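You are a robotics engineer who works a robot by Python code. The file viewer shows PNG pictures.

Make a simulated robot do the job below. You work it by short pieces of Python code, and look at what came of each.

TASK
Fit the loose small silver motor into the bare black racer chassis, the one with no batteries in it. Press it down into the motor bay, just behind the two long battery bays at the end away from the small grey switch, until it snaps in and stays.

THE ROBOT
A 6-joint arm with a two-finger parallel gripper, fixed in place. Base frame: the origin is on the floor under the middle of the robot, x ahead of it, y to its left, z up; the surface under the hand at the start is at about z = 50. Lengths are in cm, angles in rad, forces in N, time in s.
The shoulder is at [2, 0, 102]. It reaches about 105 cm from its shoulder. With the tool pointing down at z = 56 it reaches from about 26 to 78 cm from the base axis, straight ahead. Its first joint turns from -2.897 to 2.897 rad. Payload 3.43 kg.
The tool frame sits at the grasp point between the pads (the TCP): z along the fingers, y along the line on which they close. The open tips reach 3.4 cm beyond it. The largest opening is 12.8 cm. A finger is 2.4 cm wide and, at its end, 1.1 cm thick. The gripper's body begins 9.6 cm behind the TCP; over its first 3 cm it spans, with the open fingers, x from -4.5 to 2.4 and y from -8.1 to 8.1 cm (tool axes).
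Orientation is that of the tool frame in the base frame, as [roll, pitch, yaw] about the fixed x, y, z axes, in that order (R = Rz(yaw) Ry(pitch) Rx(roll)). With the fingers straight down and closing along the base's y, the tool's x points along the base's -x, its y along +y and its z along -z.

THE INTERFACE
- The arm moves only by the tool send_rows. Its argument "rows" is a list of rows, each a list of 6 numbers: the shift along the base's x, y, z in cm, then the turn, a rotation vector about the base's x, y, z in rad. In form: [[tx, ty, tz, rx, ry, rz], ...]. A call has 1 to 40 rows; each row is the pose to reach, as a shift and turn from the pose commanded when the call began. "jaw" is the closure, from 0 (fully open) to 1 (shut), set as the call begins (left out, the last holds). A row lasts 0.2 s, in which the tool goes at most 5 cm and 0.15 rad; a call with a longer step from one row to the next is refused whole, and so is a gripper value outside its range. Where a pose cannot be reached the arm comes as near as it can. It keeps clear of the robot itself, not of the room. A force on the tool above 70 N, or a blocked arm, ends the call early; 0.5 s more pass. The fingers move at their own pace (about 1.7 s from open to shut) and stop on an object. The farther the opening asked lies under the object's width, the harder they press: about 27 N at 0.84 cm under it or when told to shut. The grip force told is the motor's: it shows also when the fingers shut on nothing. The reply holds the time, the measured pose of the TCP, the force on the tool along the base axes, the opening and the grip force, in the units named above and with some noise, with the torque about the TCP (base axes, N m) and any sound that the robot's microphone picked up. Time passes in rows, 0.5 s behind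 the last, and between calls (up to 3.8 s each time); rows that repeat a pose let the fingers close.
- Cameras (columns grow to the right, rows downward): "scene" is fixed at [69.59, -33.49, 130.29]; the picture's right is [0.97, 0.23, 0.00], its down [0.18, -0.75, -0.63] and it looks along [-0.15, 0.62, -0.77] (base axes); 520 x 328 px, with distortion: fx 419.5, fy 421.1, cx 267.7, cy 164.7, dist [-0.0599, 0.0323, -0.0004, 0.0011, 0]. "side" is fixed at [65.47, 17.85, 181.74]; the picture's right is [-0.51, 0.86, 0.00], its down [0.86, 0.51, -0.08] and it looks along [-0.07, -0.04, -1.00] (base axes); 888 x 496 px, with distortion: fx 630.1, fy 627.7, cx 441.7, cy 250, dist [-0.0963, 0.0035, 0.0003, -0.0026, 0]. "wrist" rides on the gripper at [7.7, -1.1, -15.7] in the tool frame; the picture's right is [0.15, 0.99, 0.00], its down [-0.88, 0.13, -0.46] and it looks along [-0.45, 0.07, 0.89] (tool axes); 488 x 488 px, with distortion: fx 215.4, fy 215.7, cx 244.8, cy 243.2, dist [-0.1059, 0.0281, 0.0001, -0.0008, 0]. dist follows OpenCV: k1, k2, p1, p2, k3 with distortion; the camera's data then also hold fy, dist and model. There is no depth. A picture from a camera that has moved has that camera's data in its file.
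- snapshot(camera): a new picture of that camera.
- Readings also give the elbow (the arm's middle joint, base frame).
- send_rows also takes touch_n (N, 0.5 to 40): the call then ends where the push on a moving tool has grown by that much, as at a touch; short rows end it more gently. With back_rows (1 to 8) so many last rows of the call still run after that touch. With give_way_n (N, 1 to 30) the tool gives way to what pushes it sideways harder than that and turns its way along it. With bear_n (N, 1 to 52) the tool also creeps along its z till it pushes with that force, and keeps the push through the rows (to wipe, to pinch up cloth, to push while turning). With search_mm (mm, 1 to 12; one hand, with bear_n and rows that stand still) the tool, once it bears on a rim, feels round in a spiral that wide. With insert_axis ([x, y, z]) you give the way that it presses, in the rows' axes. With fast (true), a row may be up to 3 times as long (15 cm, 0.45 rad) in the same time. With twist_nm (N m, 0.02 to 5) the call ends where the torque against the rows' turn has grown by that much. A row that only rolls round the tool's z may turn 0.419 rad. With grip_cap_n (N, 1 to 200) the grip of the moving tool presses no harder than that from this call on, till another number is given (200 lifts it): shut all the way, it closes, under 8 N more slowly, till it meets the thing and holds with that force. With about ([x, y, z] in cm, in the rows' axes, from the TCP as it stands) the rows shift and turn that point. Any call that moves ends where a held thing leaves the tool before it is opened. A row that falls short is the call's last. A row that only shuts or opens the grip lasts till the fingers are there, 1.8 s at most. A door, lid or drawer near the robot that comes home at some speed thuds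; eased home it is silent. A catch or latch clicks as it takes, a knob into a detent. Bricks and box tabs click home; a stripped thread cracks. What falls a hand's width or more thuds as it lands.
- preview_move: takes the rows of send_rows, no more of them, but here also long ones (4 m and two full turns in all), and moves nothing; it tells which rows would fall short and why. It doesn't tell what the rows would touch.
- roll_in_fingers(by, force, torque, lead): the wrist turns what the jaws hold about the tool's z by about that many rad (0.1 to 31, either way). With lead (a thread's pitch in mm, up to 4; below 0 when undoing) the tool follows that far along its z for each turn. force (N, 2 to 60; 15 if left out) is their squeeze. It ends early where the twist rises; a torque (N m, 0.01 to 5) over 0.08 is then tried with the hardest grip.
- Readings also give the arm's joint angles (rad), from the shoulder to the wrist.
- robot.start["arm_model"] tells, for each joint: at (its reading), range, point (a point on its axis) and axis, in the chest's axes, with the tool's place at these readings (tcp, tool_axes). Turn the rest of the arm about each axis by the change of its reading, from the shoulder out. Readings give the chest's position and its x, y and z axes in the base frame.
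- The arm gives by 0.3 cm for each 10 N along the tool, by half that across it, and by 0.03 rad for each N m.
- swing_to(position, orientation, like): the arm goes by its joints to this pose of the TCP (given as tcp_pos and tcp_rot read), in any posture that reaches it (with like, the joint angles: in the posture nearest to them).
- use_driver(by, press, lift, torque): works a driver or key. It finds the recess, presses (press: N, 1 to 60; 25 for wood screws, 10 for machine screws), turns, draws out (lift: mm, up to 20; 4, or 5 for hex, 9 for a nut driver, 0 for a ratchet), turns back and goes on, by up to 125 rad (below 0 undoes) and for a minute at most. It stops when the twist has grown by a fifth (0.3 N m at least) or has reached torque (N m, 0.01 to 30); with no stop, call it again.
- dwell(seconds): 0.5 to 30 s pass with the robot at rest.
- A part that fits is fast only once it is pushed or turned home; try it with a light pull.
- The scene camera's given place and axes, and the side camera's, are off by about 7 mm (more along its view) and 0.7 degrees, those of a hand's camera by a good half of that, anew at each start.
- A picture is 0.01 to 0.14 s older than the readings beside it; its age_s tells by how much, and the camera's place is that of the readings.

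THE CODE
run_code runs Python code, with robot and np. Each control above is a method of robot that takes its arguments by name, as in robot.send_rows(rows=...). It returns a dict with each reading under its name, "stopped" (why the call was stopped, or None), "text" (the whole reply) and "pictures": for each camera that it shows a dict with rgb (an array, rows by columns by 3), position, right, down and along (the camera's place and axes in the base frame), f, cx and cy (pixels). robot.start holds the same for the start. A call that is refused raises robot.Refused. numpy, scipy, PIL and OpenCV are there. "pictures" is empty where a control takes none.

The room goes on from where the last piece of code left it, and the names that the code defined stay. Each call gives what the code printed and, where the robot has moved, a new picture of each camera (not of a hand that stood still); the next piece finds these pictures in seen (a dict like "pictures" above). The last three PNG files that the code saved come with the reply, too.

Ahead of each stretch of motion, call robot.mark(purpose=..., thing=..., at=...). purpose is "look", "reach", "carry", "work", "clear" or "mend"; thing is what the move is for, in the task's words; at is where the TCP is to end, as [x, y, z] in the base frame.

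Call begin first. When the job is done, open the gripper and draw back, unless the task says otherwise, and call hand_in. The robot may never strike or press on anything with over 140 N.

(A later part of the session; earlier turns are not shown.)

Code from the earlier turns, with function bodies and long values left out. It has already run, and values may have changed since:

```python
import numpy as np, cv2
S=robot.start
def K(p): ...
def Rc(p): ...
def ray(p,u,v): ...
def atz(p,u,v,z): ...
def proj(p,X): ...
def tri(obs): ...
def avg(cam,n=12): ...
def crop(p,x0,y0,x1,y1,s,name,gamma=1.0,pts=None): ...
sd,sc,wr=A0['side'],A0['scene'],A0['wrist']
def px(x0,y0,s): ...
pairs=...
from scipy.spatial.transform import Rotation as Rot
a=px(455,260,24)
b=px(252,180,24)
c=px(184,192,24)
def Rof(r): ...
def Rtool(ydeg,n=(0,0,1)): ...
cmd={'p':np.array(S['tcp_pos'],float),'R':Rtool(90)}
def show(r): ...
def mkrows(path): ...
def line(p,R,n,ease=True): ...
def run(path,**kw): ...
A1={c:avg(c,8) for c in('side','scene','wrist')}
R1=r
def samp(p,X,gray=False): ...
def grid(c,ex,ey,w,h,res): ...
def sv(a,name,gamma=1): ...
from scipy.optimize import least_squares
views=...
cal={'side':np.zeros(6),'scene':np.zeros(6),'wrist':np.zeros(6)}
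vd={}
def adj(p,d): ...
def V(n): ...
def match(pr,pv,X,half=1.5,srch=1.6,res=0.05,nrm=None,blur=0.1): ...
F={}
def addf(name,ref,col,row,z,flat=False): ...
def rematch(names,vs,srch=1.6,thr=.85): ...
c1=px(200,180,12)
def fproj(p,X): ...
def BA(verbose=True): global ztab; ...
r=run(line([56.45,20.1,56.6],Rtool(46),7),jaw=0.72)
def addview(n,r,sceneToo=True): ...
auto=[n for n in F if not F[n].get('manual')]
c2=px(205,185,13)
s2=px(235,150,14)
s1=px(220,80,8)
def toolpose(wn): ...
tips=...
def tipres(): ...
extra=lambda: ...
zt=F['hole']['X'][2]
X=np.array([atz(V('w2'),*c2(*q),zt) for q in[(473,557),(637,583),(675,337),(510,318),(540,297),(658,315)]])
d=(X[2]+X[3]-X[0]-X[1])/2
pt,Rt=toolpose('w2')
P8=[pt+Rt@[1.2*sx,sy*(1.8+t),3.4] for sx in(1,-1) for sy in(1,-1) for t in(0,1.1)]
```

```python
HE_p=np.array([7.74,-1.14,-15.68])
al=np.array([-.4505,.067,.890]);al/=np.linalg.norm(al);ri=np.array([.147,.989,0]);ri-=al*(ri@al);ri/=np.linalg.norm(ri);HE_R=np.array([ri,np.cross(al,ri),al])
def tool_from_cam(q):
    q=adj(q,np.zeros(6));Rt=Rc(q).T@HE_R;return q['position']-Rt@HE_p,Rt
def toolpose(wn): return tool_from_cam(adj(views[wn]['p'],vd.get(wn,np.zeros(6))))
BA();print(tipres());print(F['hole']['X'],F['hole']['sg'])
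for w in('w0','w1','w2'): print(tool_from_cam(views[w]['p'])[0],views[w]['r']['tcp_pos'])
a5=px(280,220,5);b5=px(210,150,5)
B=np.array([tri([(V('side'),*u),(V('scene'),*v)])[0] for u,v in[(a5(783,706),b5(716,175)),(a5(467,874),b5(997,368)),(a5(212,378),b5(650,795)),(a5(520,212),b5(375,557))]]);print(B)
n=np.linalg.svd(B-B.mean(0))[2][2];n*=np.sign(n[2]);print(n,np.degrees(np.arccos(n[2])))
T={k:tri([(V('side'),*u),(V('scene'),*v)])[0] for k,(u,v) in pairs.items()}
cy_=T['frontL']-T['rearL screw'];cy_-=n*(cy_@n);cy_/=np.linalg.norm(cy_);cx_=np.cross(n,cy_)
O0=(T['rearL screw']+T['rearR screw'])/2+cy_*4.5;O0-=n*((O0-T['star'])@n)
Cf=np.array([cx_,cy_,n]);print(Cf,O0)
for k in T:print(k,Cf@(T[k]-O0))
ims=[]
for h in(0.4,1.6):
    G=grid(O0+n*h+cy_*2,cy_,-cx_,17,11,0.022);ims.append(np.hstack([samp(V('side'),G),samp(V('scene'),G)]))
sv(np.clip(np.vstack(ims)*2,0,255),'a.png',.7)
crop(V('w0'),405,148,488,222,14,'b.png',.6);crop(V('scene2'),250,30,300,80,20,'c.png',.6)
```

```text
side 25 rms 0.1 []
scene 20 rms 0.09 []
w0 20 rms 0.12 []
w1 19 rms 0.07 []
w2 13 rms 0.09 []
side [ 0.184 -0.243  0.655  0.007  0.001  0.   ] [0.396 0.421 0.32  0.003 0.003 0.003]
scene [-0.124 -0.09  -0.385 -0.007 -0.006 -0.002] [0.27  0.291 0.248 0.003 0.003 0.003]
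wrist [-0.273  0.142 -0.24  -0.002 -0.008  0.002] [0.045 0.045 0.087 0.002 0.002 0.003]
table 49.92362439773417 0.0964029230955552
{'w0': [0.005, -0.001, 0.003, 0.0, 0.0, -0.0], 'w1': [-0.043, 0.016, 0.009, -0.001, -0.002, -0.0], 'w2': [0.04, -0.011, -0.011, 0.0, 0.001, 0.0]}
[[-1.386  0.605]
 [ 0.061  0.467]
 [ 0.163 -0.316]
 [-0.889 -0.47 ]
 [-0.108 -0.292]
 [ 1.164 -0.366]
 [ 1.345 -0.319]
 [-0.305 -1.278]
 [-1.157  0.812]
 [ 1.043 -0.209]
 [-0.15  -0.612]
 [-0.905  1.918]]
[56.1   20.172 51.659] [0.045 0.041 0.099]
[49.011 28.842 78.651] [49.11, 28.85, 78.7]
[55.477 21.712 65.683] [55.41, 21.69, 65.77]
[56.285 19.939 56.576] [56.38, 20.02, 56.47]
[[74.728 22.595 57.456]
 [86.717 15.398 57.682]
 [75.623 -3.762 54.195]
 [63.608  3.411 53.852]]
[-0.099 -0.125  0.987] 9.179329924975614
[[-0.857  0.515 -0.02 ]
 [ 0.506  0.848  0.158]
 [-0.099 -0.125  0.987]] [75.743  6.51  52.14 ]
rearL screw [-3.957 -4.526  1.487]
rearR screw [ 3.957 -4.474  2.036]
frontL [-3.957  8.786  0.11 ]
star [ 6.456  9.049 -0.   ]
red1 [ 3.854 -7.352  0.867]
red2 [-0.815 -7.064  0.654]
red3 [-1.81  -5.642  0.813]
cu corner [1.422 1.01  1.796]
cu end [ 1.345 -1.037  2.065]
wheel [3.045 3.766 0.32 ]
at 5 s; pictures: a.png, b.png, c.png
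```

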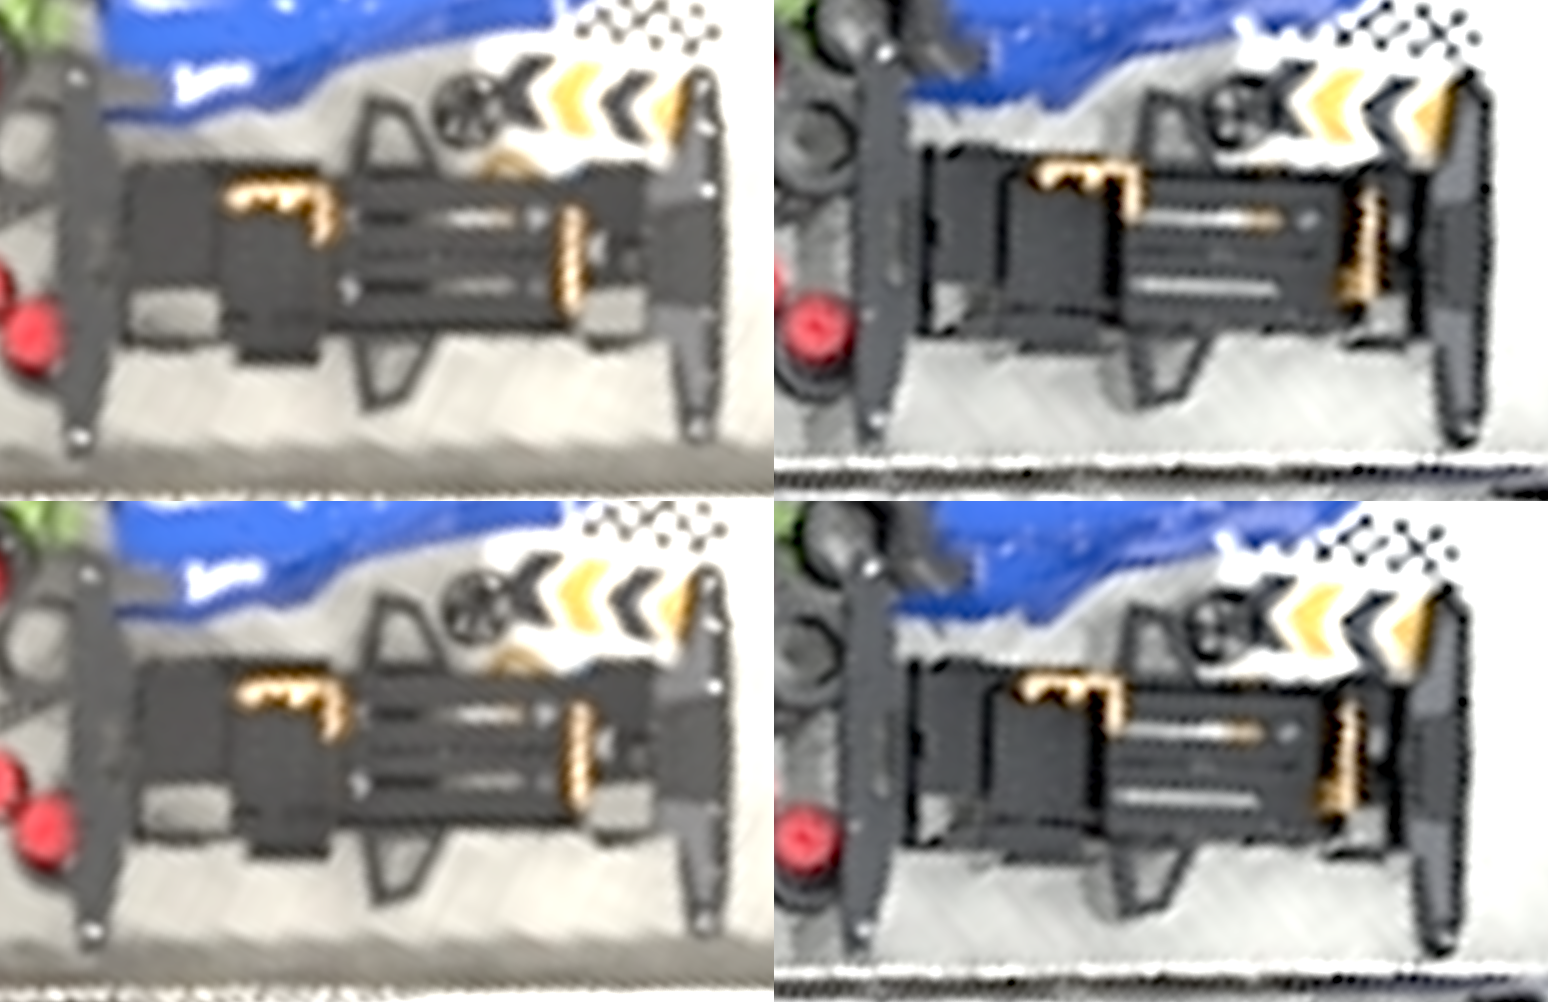

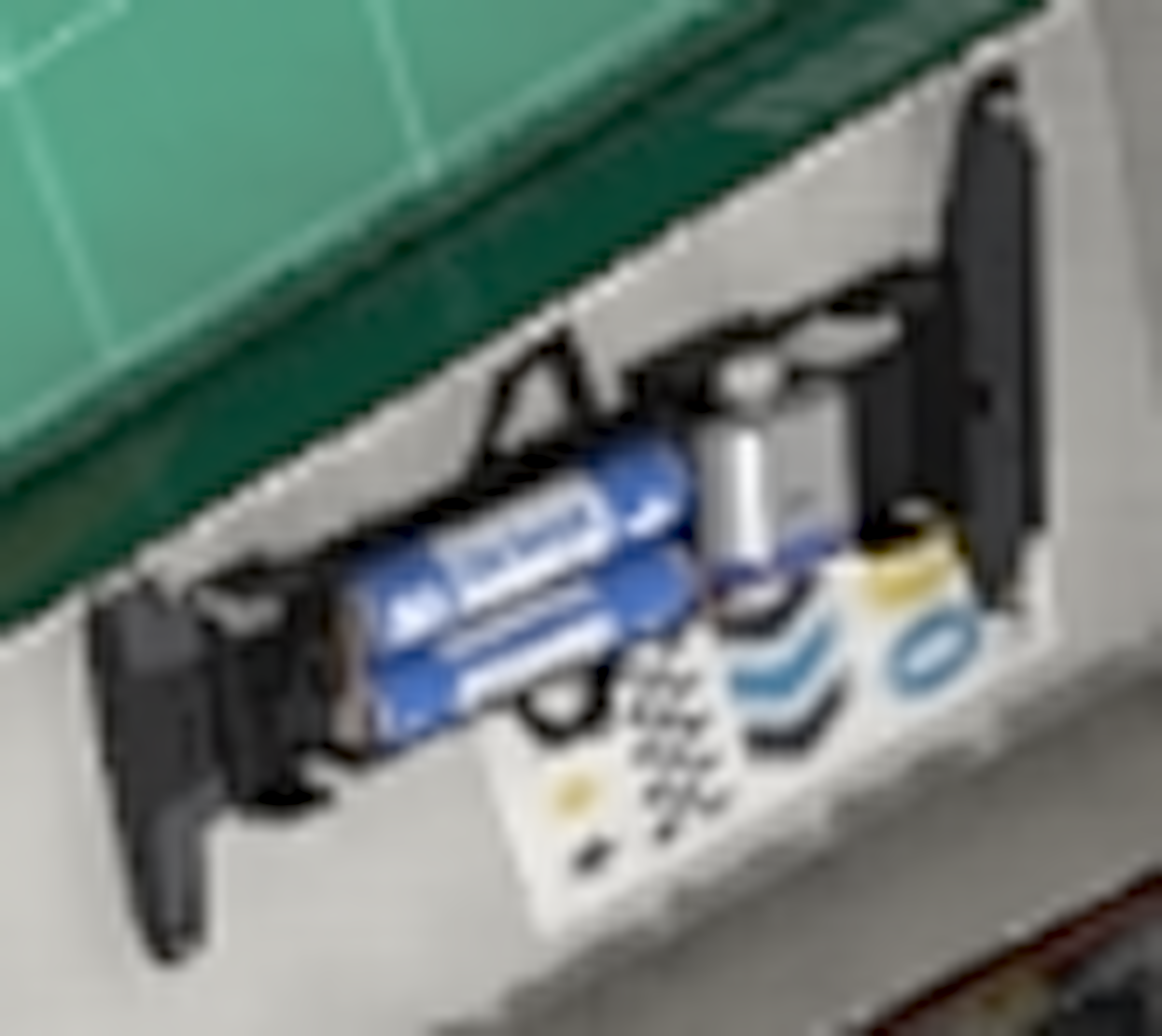

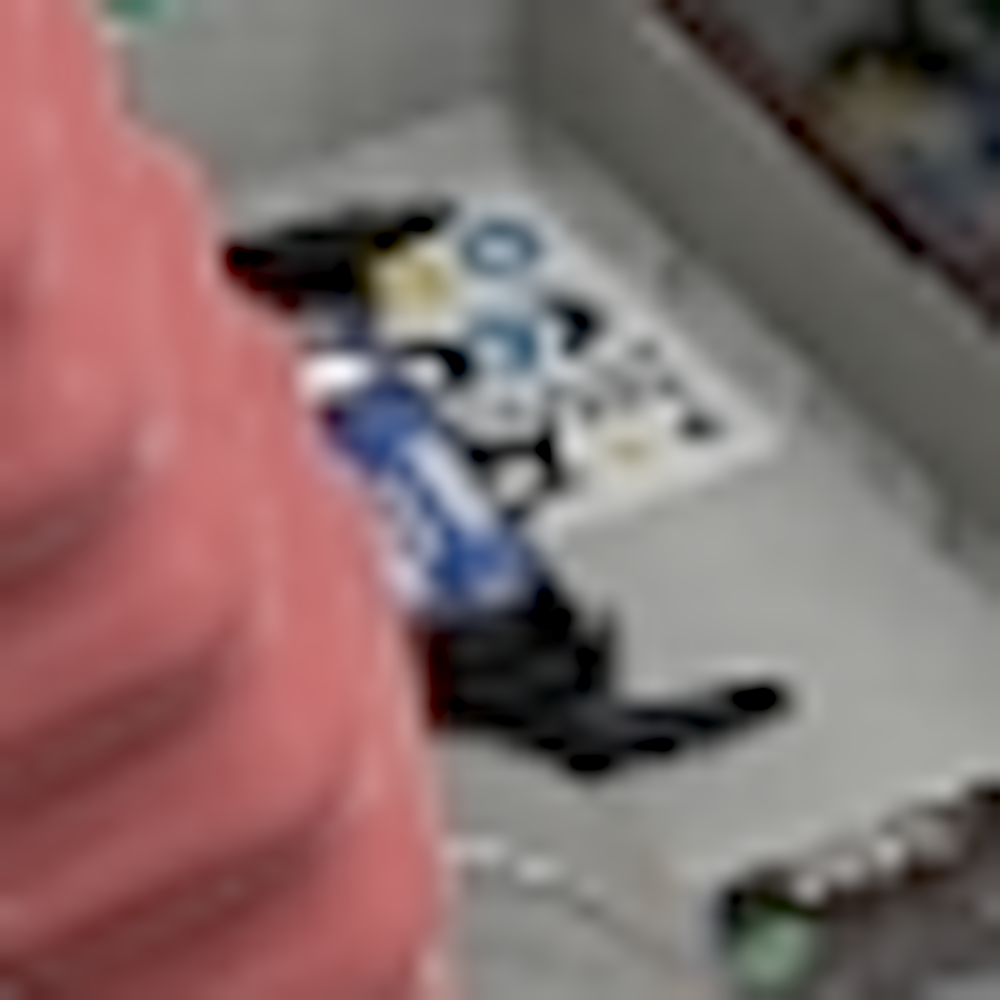

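```python
pt,Rt=toolpose('w2');print(pt)
tgt=np.array([56.27,20.02,54.08])
robot.mark(purpose='reach',thing='the loose small silver motor',at=tgt.tolist())
r=run(line(cmd['p']+tgt-pt,Rtool(46.2),4))
print(tool_from_cam(r['pictures']['wrist'])[0])
addview('3',r);print(tool_from_cam(views['w3']['p'])[0])
auto=[n for n in F if not F[n].get('manual')]
rematch(auto,['w3'],srch=.5,thr=.8);BA()
pt,Rt=toolpose('w3');print(pt,Rt.T@(F['hole']['X']-pt))
crop(V('w3'),205,185,305,265,13,'a.png',0.7,pts=proj(V('w3'),F['hole']['X']))
crop(V('scene3'),235,150,305,215,14,'b.png',0.6)
```

```text
[56.303 19.999 56.578]
time: 6.3
tcp_pos: [56.51, 20.19, 54.28]
tcp_rot: [-3.141, 0.0, 2.372]
contact_force: [-0.3, -0.2, 0.2]
ft_torque: [0.04, 0.02, 0.0]
gripper_width: 3.62
grip_force: 0.0
joint angles: [-0.358, 1.152, 0.0, 1.569, -0.002, 0.422, 1.127]
elbow: [37.59, 13.3, 114.25]
joints allow a turn about the tool's z of: [1.92, -4.014]
chest position: [-0.07, 0.01, 101.8]
chest axes: [[1.0, 0.0, -0.0005], [0.0, 1.0, 0.0], [0.0005, 0.0, 1.0]]
Traceback (most recent call last):
  File "code11", line 6, in <module>
    print(tool_from_cam(r['pictures']['wrist'])[0])
                        ~~~~~~~~~~~~~^^^^^^^^^
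KeyError: 'wrist'
at 6 s; pictures: scene, wrist, side
```

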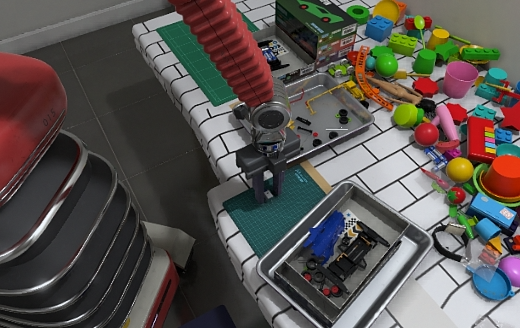

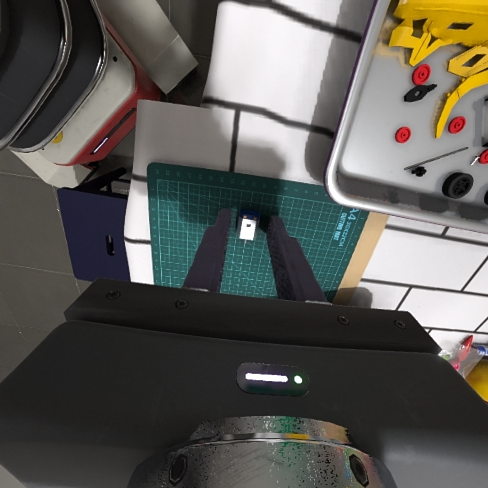

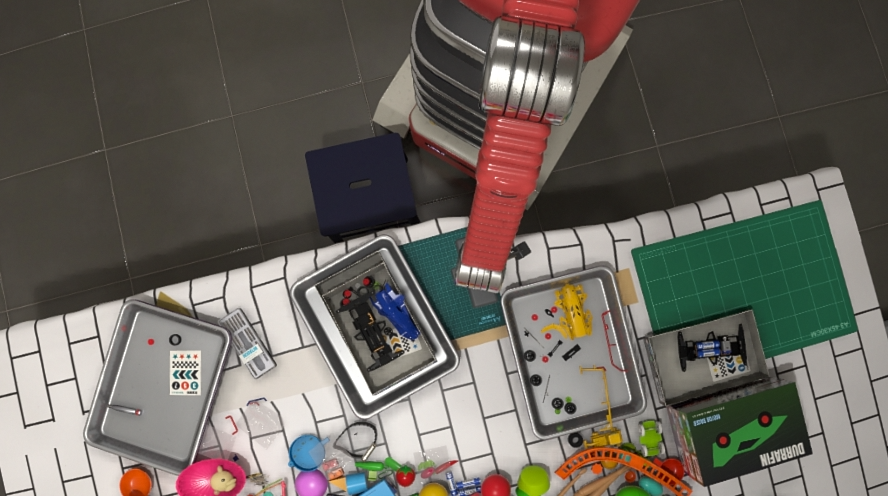

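```python
addview('3',r);print(cmd['p'],tool_from_cam(views['w3']['p'])[0])
auto=[n for n in F if not F[n].get('manual')]
rematch(auto,['w3'],srch=.5,thr=.8);BA()
pt,Rt=toolpose('w3');print(pt,Rt.T@(F['hole']['X']-pt))
crop(V('w3'),205,185,305,265,13,'a.png',0.7,pts=proj(V('w3'),F['hole']['X']))
crop(V('scene3'),235,150,305,215,14,'b.png',0.6)
```

```text
[56.417 20.121 54.102] [56.364 20.249 54.226]
side 25 rms 0.11 []
scene 20 rms 0.1 []
w0 20 rms 0.12 []
w1 19 rms 0.07 []
w2 13 rms 0.09 []
w3 12 rms 0.19 [('t12', [-0.1, -0.8])]
side [ 0.194 -0.306  0.413  0.006  0.001 -0.   ] [0.396 0.42  0.296 0.003 0.003 0.003]
scene [-0.157 -0.096 -0.559 -0.007 -0.005 -0.002] [0.27  0.289 0.228 0.003 0.003 0.003]
wrist [-0.3    0.133 -0.268 -0.003 -0.006  0.002] [0.044 0.043 0.084 0.002 0.002 0.003]
table 49.89409347497002 0.09308608467008238
{'w0': [0.005, 0.001, 0.001, -0.0, 0.0, -0.0], 'w1': [-0.029, 0.015, 0.019, -0.0, -0.002, 0.0], 'w2': [0.066, -0.012, 0.017, 0.0, 0.001, 0.0], 'w3': [-0.041, 0.001, -0.034, 0.0, -0.0, -0.0]}
[56.326 20.223 54.256] [ 0.114 -0.154  2.638]
at 6 s; pictures: a.png, b.png
```

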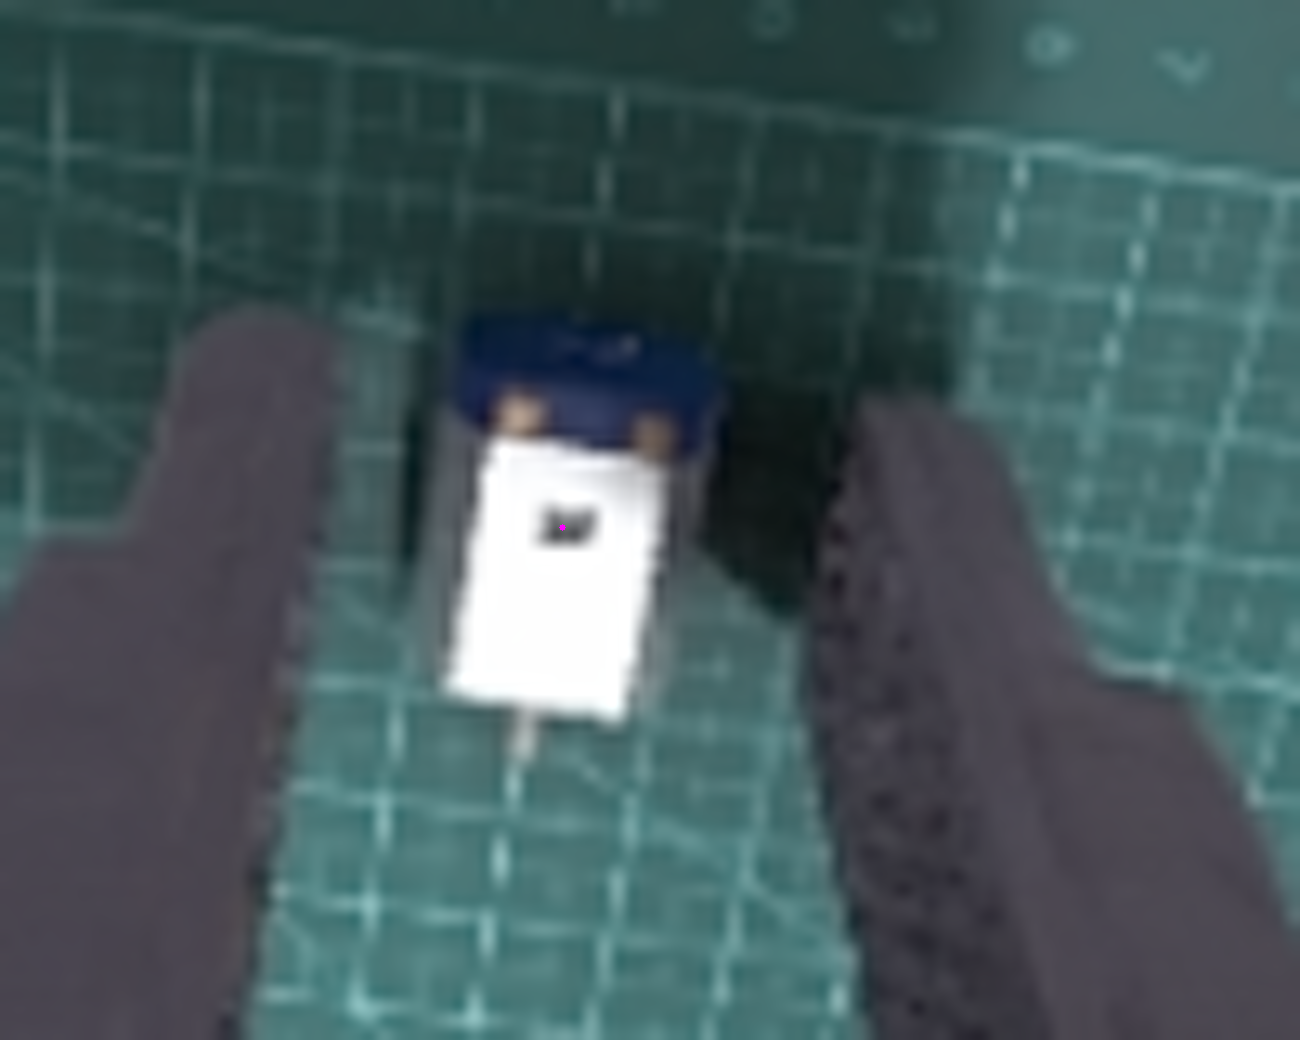

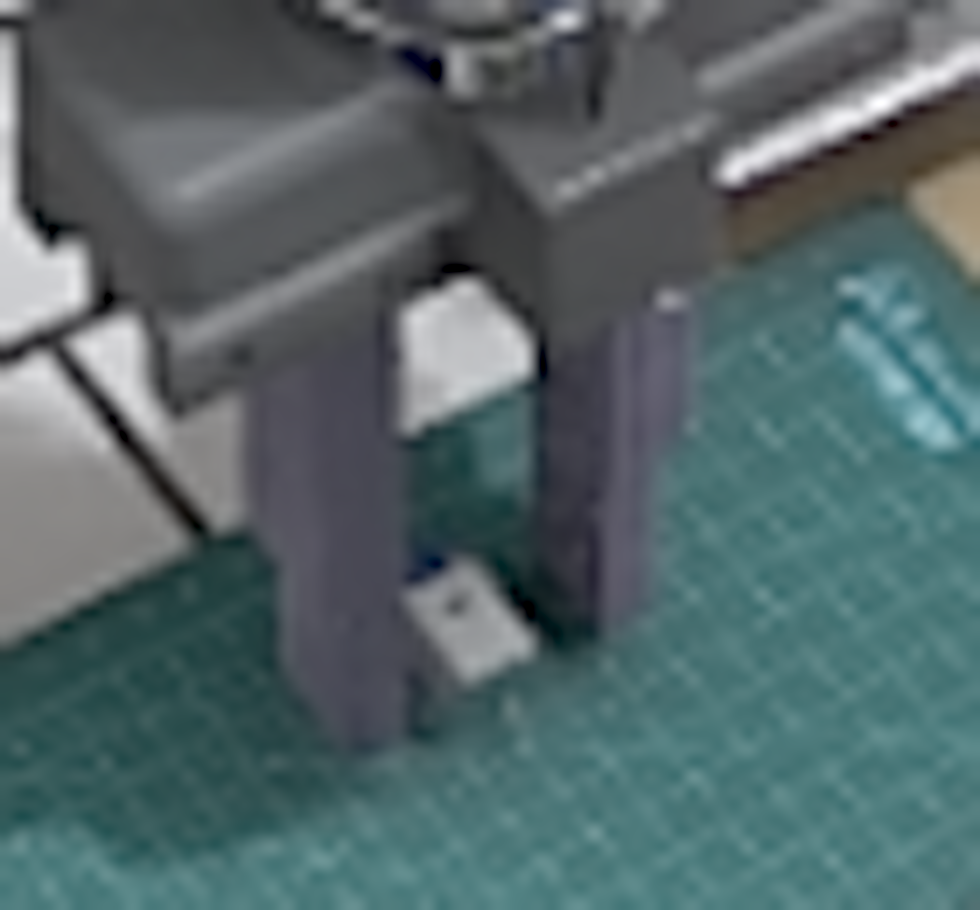

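```python
import inspect
F['hole']['obs']['w3']=c2(566,527)
def BA(verbose=True):
    global ztab
    ns=[n for n in F if len(F[n]['obs'])>=2];wv=[v for v in views if views[v]['cam']=='wrist']
    x0=np.concatenate([cal['side'],cal['scene'],cal['wrist']]+[vd.get(v,np.zeros(6)) for v in wv]+[[50.]]+[F[n]['X'] for n in ns])
    idx={v:[i for i,n in enumerate(ns) if v in F[n]['obs']] for v in views};ob={v:np.array([F[ns[i]]['obs'][v] for i in idx[v]]) for v in views}
    fl=[i for i,n in enumerate(ns) if F[n]['flat']];k=18+6*len(wv)
    mu={v:np.r_[Rc(views[v]['p'])@(np.array(views[v]['r']['tcp_pos'])-tool_from_cam(views[v]['p'])[0])/2,0,0,0] for v in wv}
    def res(x,rep=False):
        cal['side'],cal['scene'],cal['wrist']=x[:6],x[6:12],x[12:18]
        for i,v in enumerate(wv): vd[v]=x[18+6*i:24+6*i]
        X=x[k+1:].reshape(-1,3);o=[]
        for v in views:
            if idx[v]:
                e=fproj(V(v),X[idx[v]])-ob[v];o.append(e.ravel()/.18)
                if rep: print(v,len(e),'rms',np.sqrt((e**2).mean()).round(2),[(ns[idx[v][i]],e[i].round(1).tolist()) for i in range(len(e)) if np.abs(e[i]).max()>.6])
        o=[np.sign(e)*np.sqrt(4*np.log1p(e*e/4)) for e in o]
        s=np.array([.5,.5,.8,.009,.009,.009]);o+=[x[:6]/s,x[6:12]/s,x[12:18]/(s*.55)]
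        for v in wv:o.append((vd[v]-mu[v])/np.array([.06,.06,.06,.0015,.0015,.0015]))
        o.append((X[fl,2]-x[k])/.08);o.append([(x[k]-50)/.3])
        if extra: o.append(extra())
        return np.concatenate(o)
    s=least_squares(res,x0,x_scale='jac');res(s.x,verbose);C=np.linalg.inv(s.jac.T@s.jac);sg=np.sqrt(np.diag(C))
    for i,n in enumerate(ns):F[n]['X']=s.x[k+1+3*i:k+4+3*i].copy();F[n]['sg']=sg[k+1+3*i:k+4+3*i]
    ztab=s.x[k]
    if verbose:
        for i,c_ in enumerate(cal): print(c_,cal[c_].round(4),sg[6*i:6*i+6].round(4))
        print('table',ztab,sg[k]); print({v:vd[v].round(3).tolist() for v in wv})
BA()
for w in('w0','w1','w2','w3'): print(w,toolpose(w)[0],tool_from_cam(views[w]['p'])[0],views[w]['r']['tcp_pos'])
pt,Rt=toolpose('w3');print(F['hole']['X'],Rt.T@(F['hole']['X']-pt))
```

```text
side 25 rms 0.11 []
scene 20 rms 0.09 []
w0 20 rms 0.12 []
w1 19 rms 0.07 []
w2 13 rms 0.07 []
w3 13 rms 0.19 [('t12', [0.0, -0.9])]
side [ 0.181 -0.335  0.441  0.006  0.001 -0.   ] [0.38  0.402 0.351 0.003 0.003 0.003]
scene [-0.102 -0.073 -0.548 -0.006 -0.006 -0.002] [0.252 0.261 0.264 0.003 0.003 0.003]
wrist [-0.31   0.149 -0.262 -0.002 -0.006  0.002] [0.046 0.045 0.088 0.002 0.002 0.003]
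table 49.91502236758717 0.09240673438376816
{'w0': [-0.001, 0.054, 0.011, -0.0, 0.0, -0.0], 'w1': [-0.02, 0.043, 0.023, -0.001, -0.001, 0.0], 'w2': [0.11, -0.0, 0.022, 0.0, 0.001, 0.0], 'w3': [-0.038, 0.038, -0.038, 0.001, 0.0, -0.0]}
w0 [49.065 28.857 78.667] [49.011 28.842 78.651] [49.11, 28.85, 78.7]
w1 [55.497 21.641 65.686] [55.477 21.712 65.683] [55.41, 21.69, 65.77]
w2 [56.361 20.032 56.555] [56.285 19.939 56.576] [56.38, 20.02, 56.47]
w3 [56.35  20.217 54.272] [56.364 20.249 54.226] [56.51, 20.19, 54.28]
[56.16  20.202 51.638] [ 0.124 -0.137  2.635]
at 6 s; pictures: none, as the robot has not moved
```

```python
robot.mark(purpose='reach',thing='the loose small silver motor',at=[56.27,20.13,54.03])
r=run(line(cmd['p']+Rt@[0,-0.1,0.22],cmd['R'],1))
r=run([(cmd['p'],cmd['R'])],jaw=1.0,grip_cap_n=20)
addview('4',r)
rematch(auto,['w4'],srch=.5,thr=.8);BA(False)
pt,Rt=toolpose('w4');print(cmd['p'],pt,Rt.T@(F['hole']['X']-pt))
crop(V('w4'),205,185,305,265,13,'a.png',0.7,pts=proj(V('w4'),F['hole']['X']))
crop(V('scene4'),235,150,305,215,14,'b.png',0.6)
```

```text
time: 7.0
tcp_pos: [56.22, 20.16, 54.0]
tcp_rot: [-3.141, 0.0, 2.372]
contact_force: [-0.4, 1.0, -0.3]
ft_torque: [-0.03, -0.02, 0.02]
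gripper_width: 3.62
grip_force: 0.0
joint angles: [-0.356, 1.155, 0.0, 1.573, -0.002, 0.415, 1.126]
elbow: [37.44, 13.59, 114.3]
joints allow a turn about the tool's z of: [1.92, -4.014]
chest position: [-0.07, 0.01, 101.8]
chest axes: [[1.0, 0.0, -0.0005], [0.0, 1.0, -0.0001], [0.0005, 0.0001, 1.0]]
time: 8.2
tcp_pos: [56.27, 20.18, 54.08]
tcp_rot: [-3.137, -0.003, 2.383]
contact_force: [0.3, 0.8, 1.3]
mean force: [0.18, 0.13, 0.58]
ft_torque: [0.01, 0.02, 0.0]
gripper_width: 1.9
grip_force: 18.3
joint angles: [-0.356, 1.155, 0.0, 1.569, -0.002, 0.419, 1.117]
elbow: [37.44, 13.59, 114.3]
joints allow a turn about the tool's z of: [1.92, -4.014]
chest position: [-0.07, -0.0, 101.8]
chest axes: [[1.0, 0.0, -0.0005], [0.0, 1.0, 0.0], [0.0005, 0.0, 1.0]]
[56.347 20.048 53.882] [56.252 20.134 54.068] [ 0.115 -0.011  2.426]
at 8 s; pictures: scene, wrist, side, a.png, b.png
```

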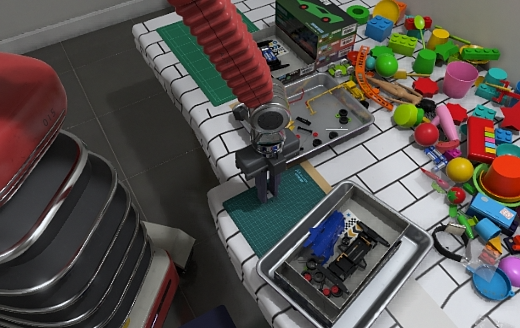

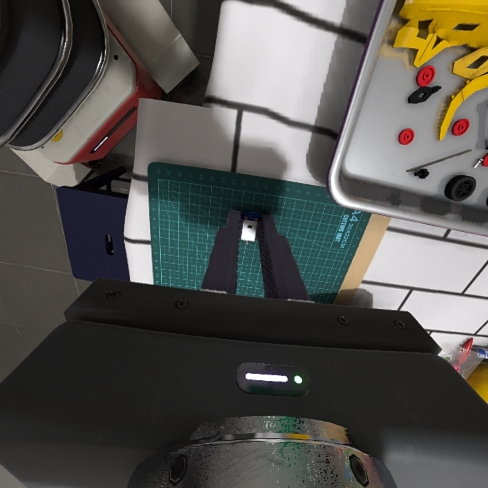

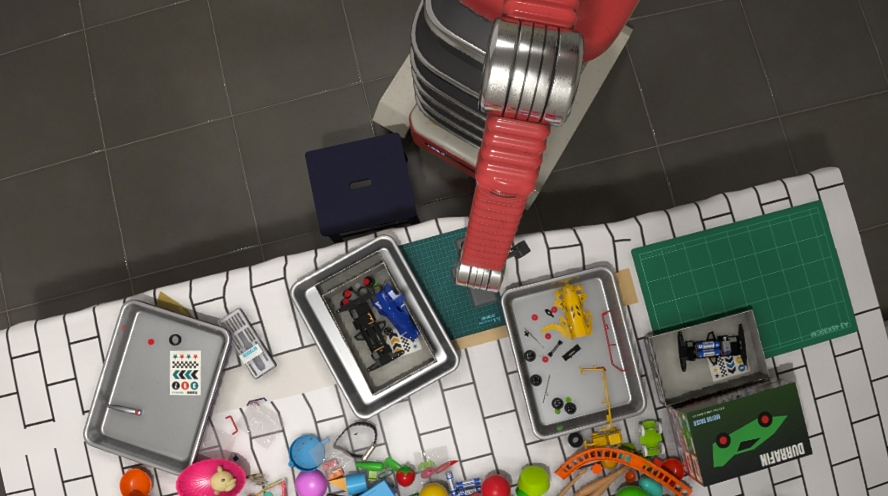

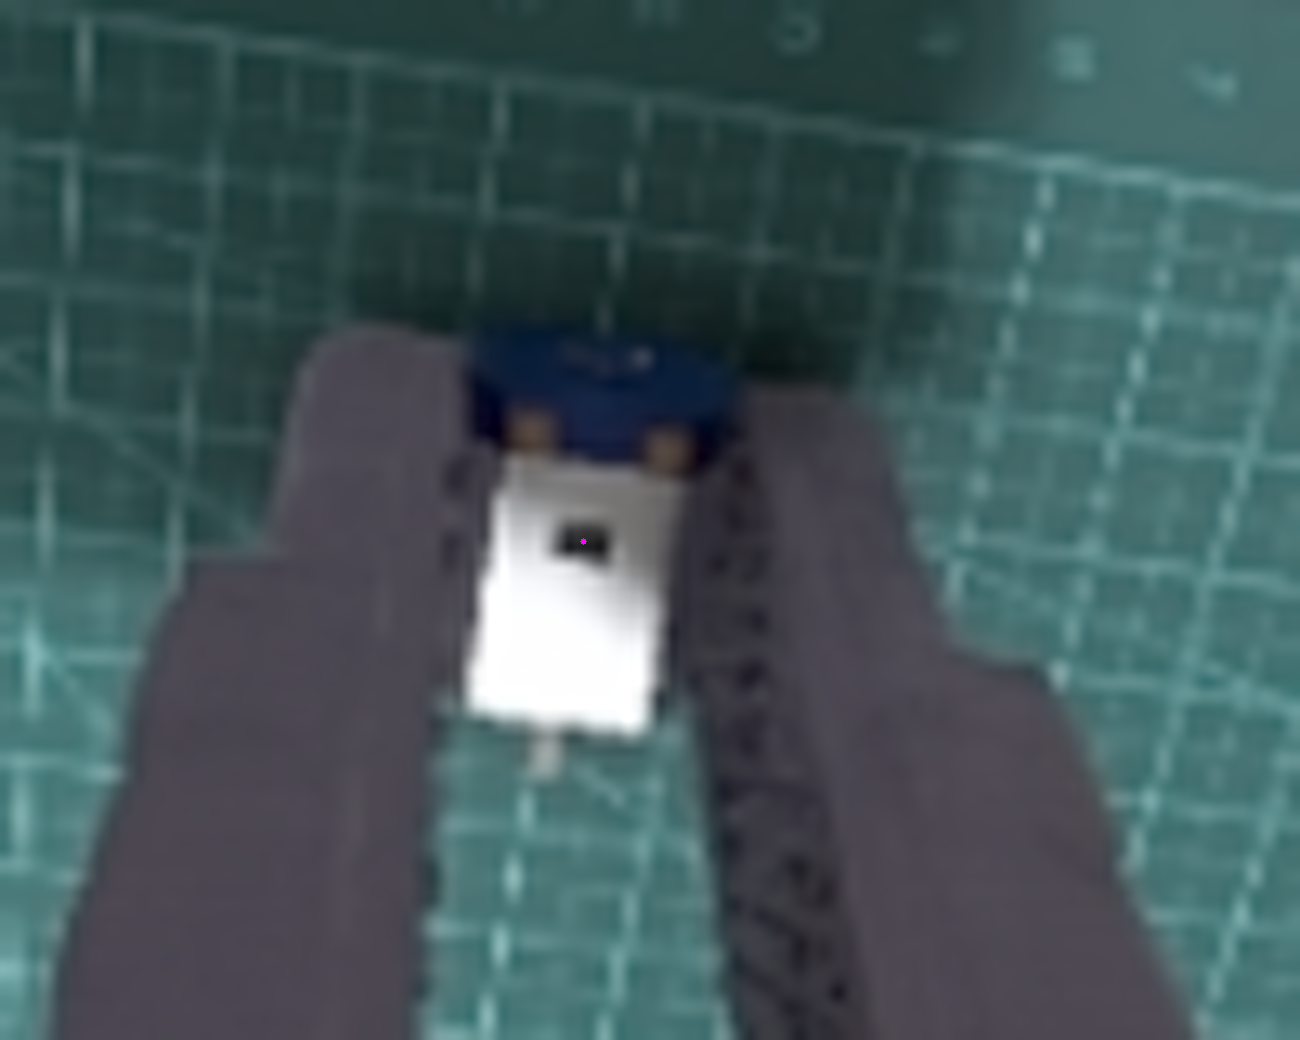

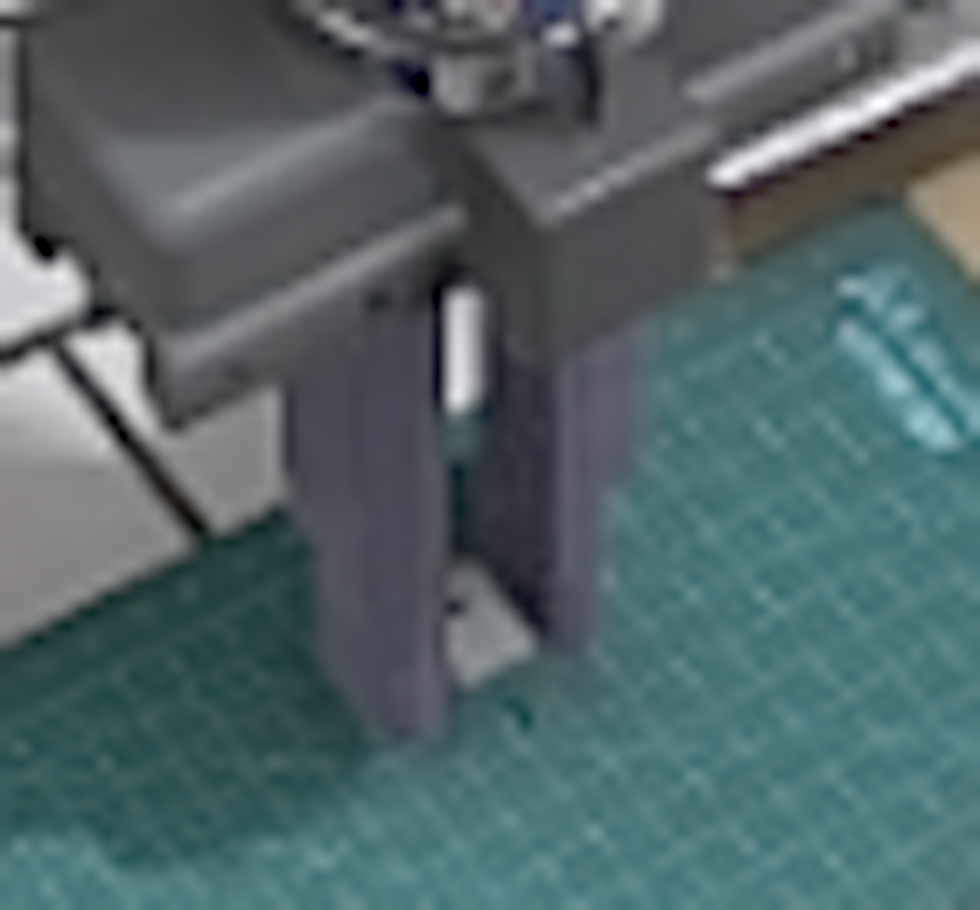

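```python
def bez(Ps,R,n,r0=0.15):
    Ps=[np.array(p,float) for p in Ps];ts=np.linspace(0,1,400)
    def B_(t):
        q=Ps
        while len(q)>1:q=[a*(1-t)+b*t for a,b in zip(q,q[1:])]
        return q[0]
    C=np.array([B_(t) for t in ts]);s=np.r_[0,np.cumsum(np.linalg.norm(np.diff(C,axis=0),axis=1))];s/=s[-1]
    rv=Rot.from_matrix(R@cmd['R'].T).as_rotvec();out=[]
    for i in range(1,n+1):
        u=.5-.5*np.cos(np.pi*i/n);w=np.clip((u-r0)/(1-r0),0,1)
        out.append((np.array([np.interp(u,s,C[:,k]) for k in range(3)]),Rot.from_rotvec(rv*w).as_matrix()@cmd['R']))
    return out
Rb=np.column_stack([np.cross(cy_,-n),cy_,-n]);print(Rb)
E=O0+n*12-cx_*1.0;print(E)
path=bez([cmd['p'],cmd['p']+[0,0,13],[62,16,70],[71,8,68],E],Rb,18)
for p,_ in path:print(p)
print(robot.preview_move(rows=mkrows(path))['text'])
robot.mark(purpose='carry',thing='the silver motor to the motor bay of the bare black chassis',at=(O0+n*4.8).round(1).tolist())
r=run(path)
addview('5',r)
crop(V('w5'),140,110,380,290,6,'a.png',0.55)
crop(V('w5'),205,165,305,255,13,'b.png',0.5)
crop(V('scene5'),280,180,400,305,9,'c.png',0.6)
```

```text
[[-0.857  0.506  0.099]
 [ 0.515  0.848  0.125]
 [-0.02   0.158 -0.987]]
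[75.418  4.489 64.006]
[56.348 20.048 54.142]
[56.361 20.038 54.913]
[56.42  19.996 56.171]
[56.584 19.875 57.868]
[56.954 19.6   59.923]
[57.673 19.054 62.187]
[58.902 18.1   64.385]
[60.682 16.688 66.135]
[62.83  14.949 67.197]
[65.096 13.084 67.616]
[67.306 11.243 67.553]
[69.353  9.527 67.163]
[71.165  8.004 66.567]
[72.689  6.727 65.871]
[73.889  5.731 65.172]
[74.744  5.031 64.568]
[75.251  4.622 64.154]
[75.418  4.489 64.006]
every row is in reach
time: 12.1
tcp_pos: [75.44, 4.55, 63.9]
tcp_rot: [2.985, 0.023, 2.601]
contact_force: [0.8, 0.5, 0.1]
ft_torque: [0.0, -0.01, 0.03]
gripper_width: 1.88
grip_force: 17.7
joint angles: [-0.021, 1.19, 0.0, 1.121, 0.178, 0.735, 0.435]
elbow: [40.3, 0.67, 113.25]
joints allow a turn about the tool's z of: [2.443, -3.316]
chest position: [-0.06, -0.0, 101.8]
chest axes: [[1.0, 0.0, -0.0006], [0.0, 1.0, 0.0], [0.0006, 0.0, 1.0]]
at 12 s; pictures: scene, wrist, side, a.png, b.png, c.png
```

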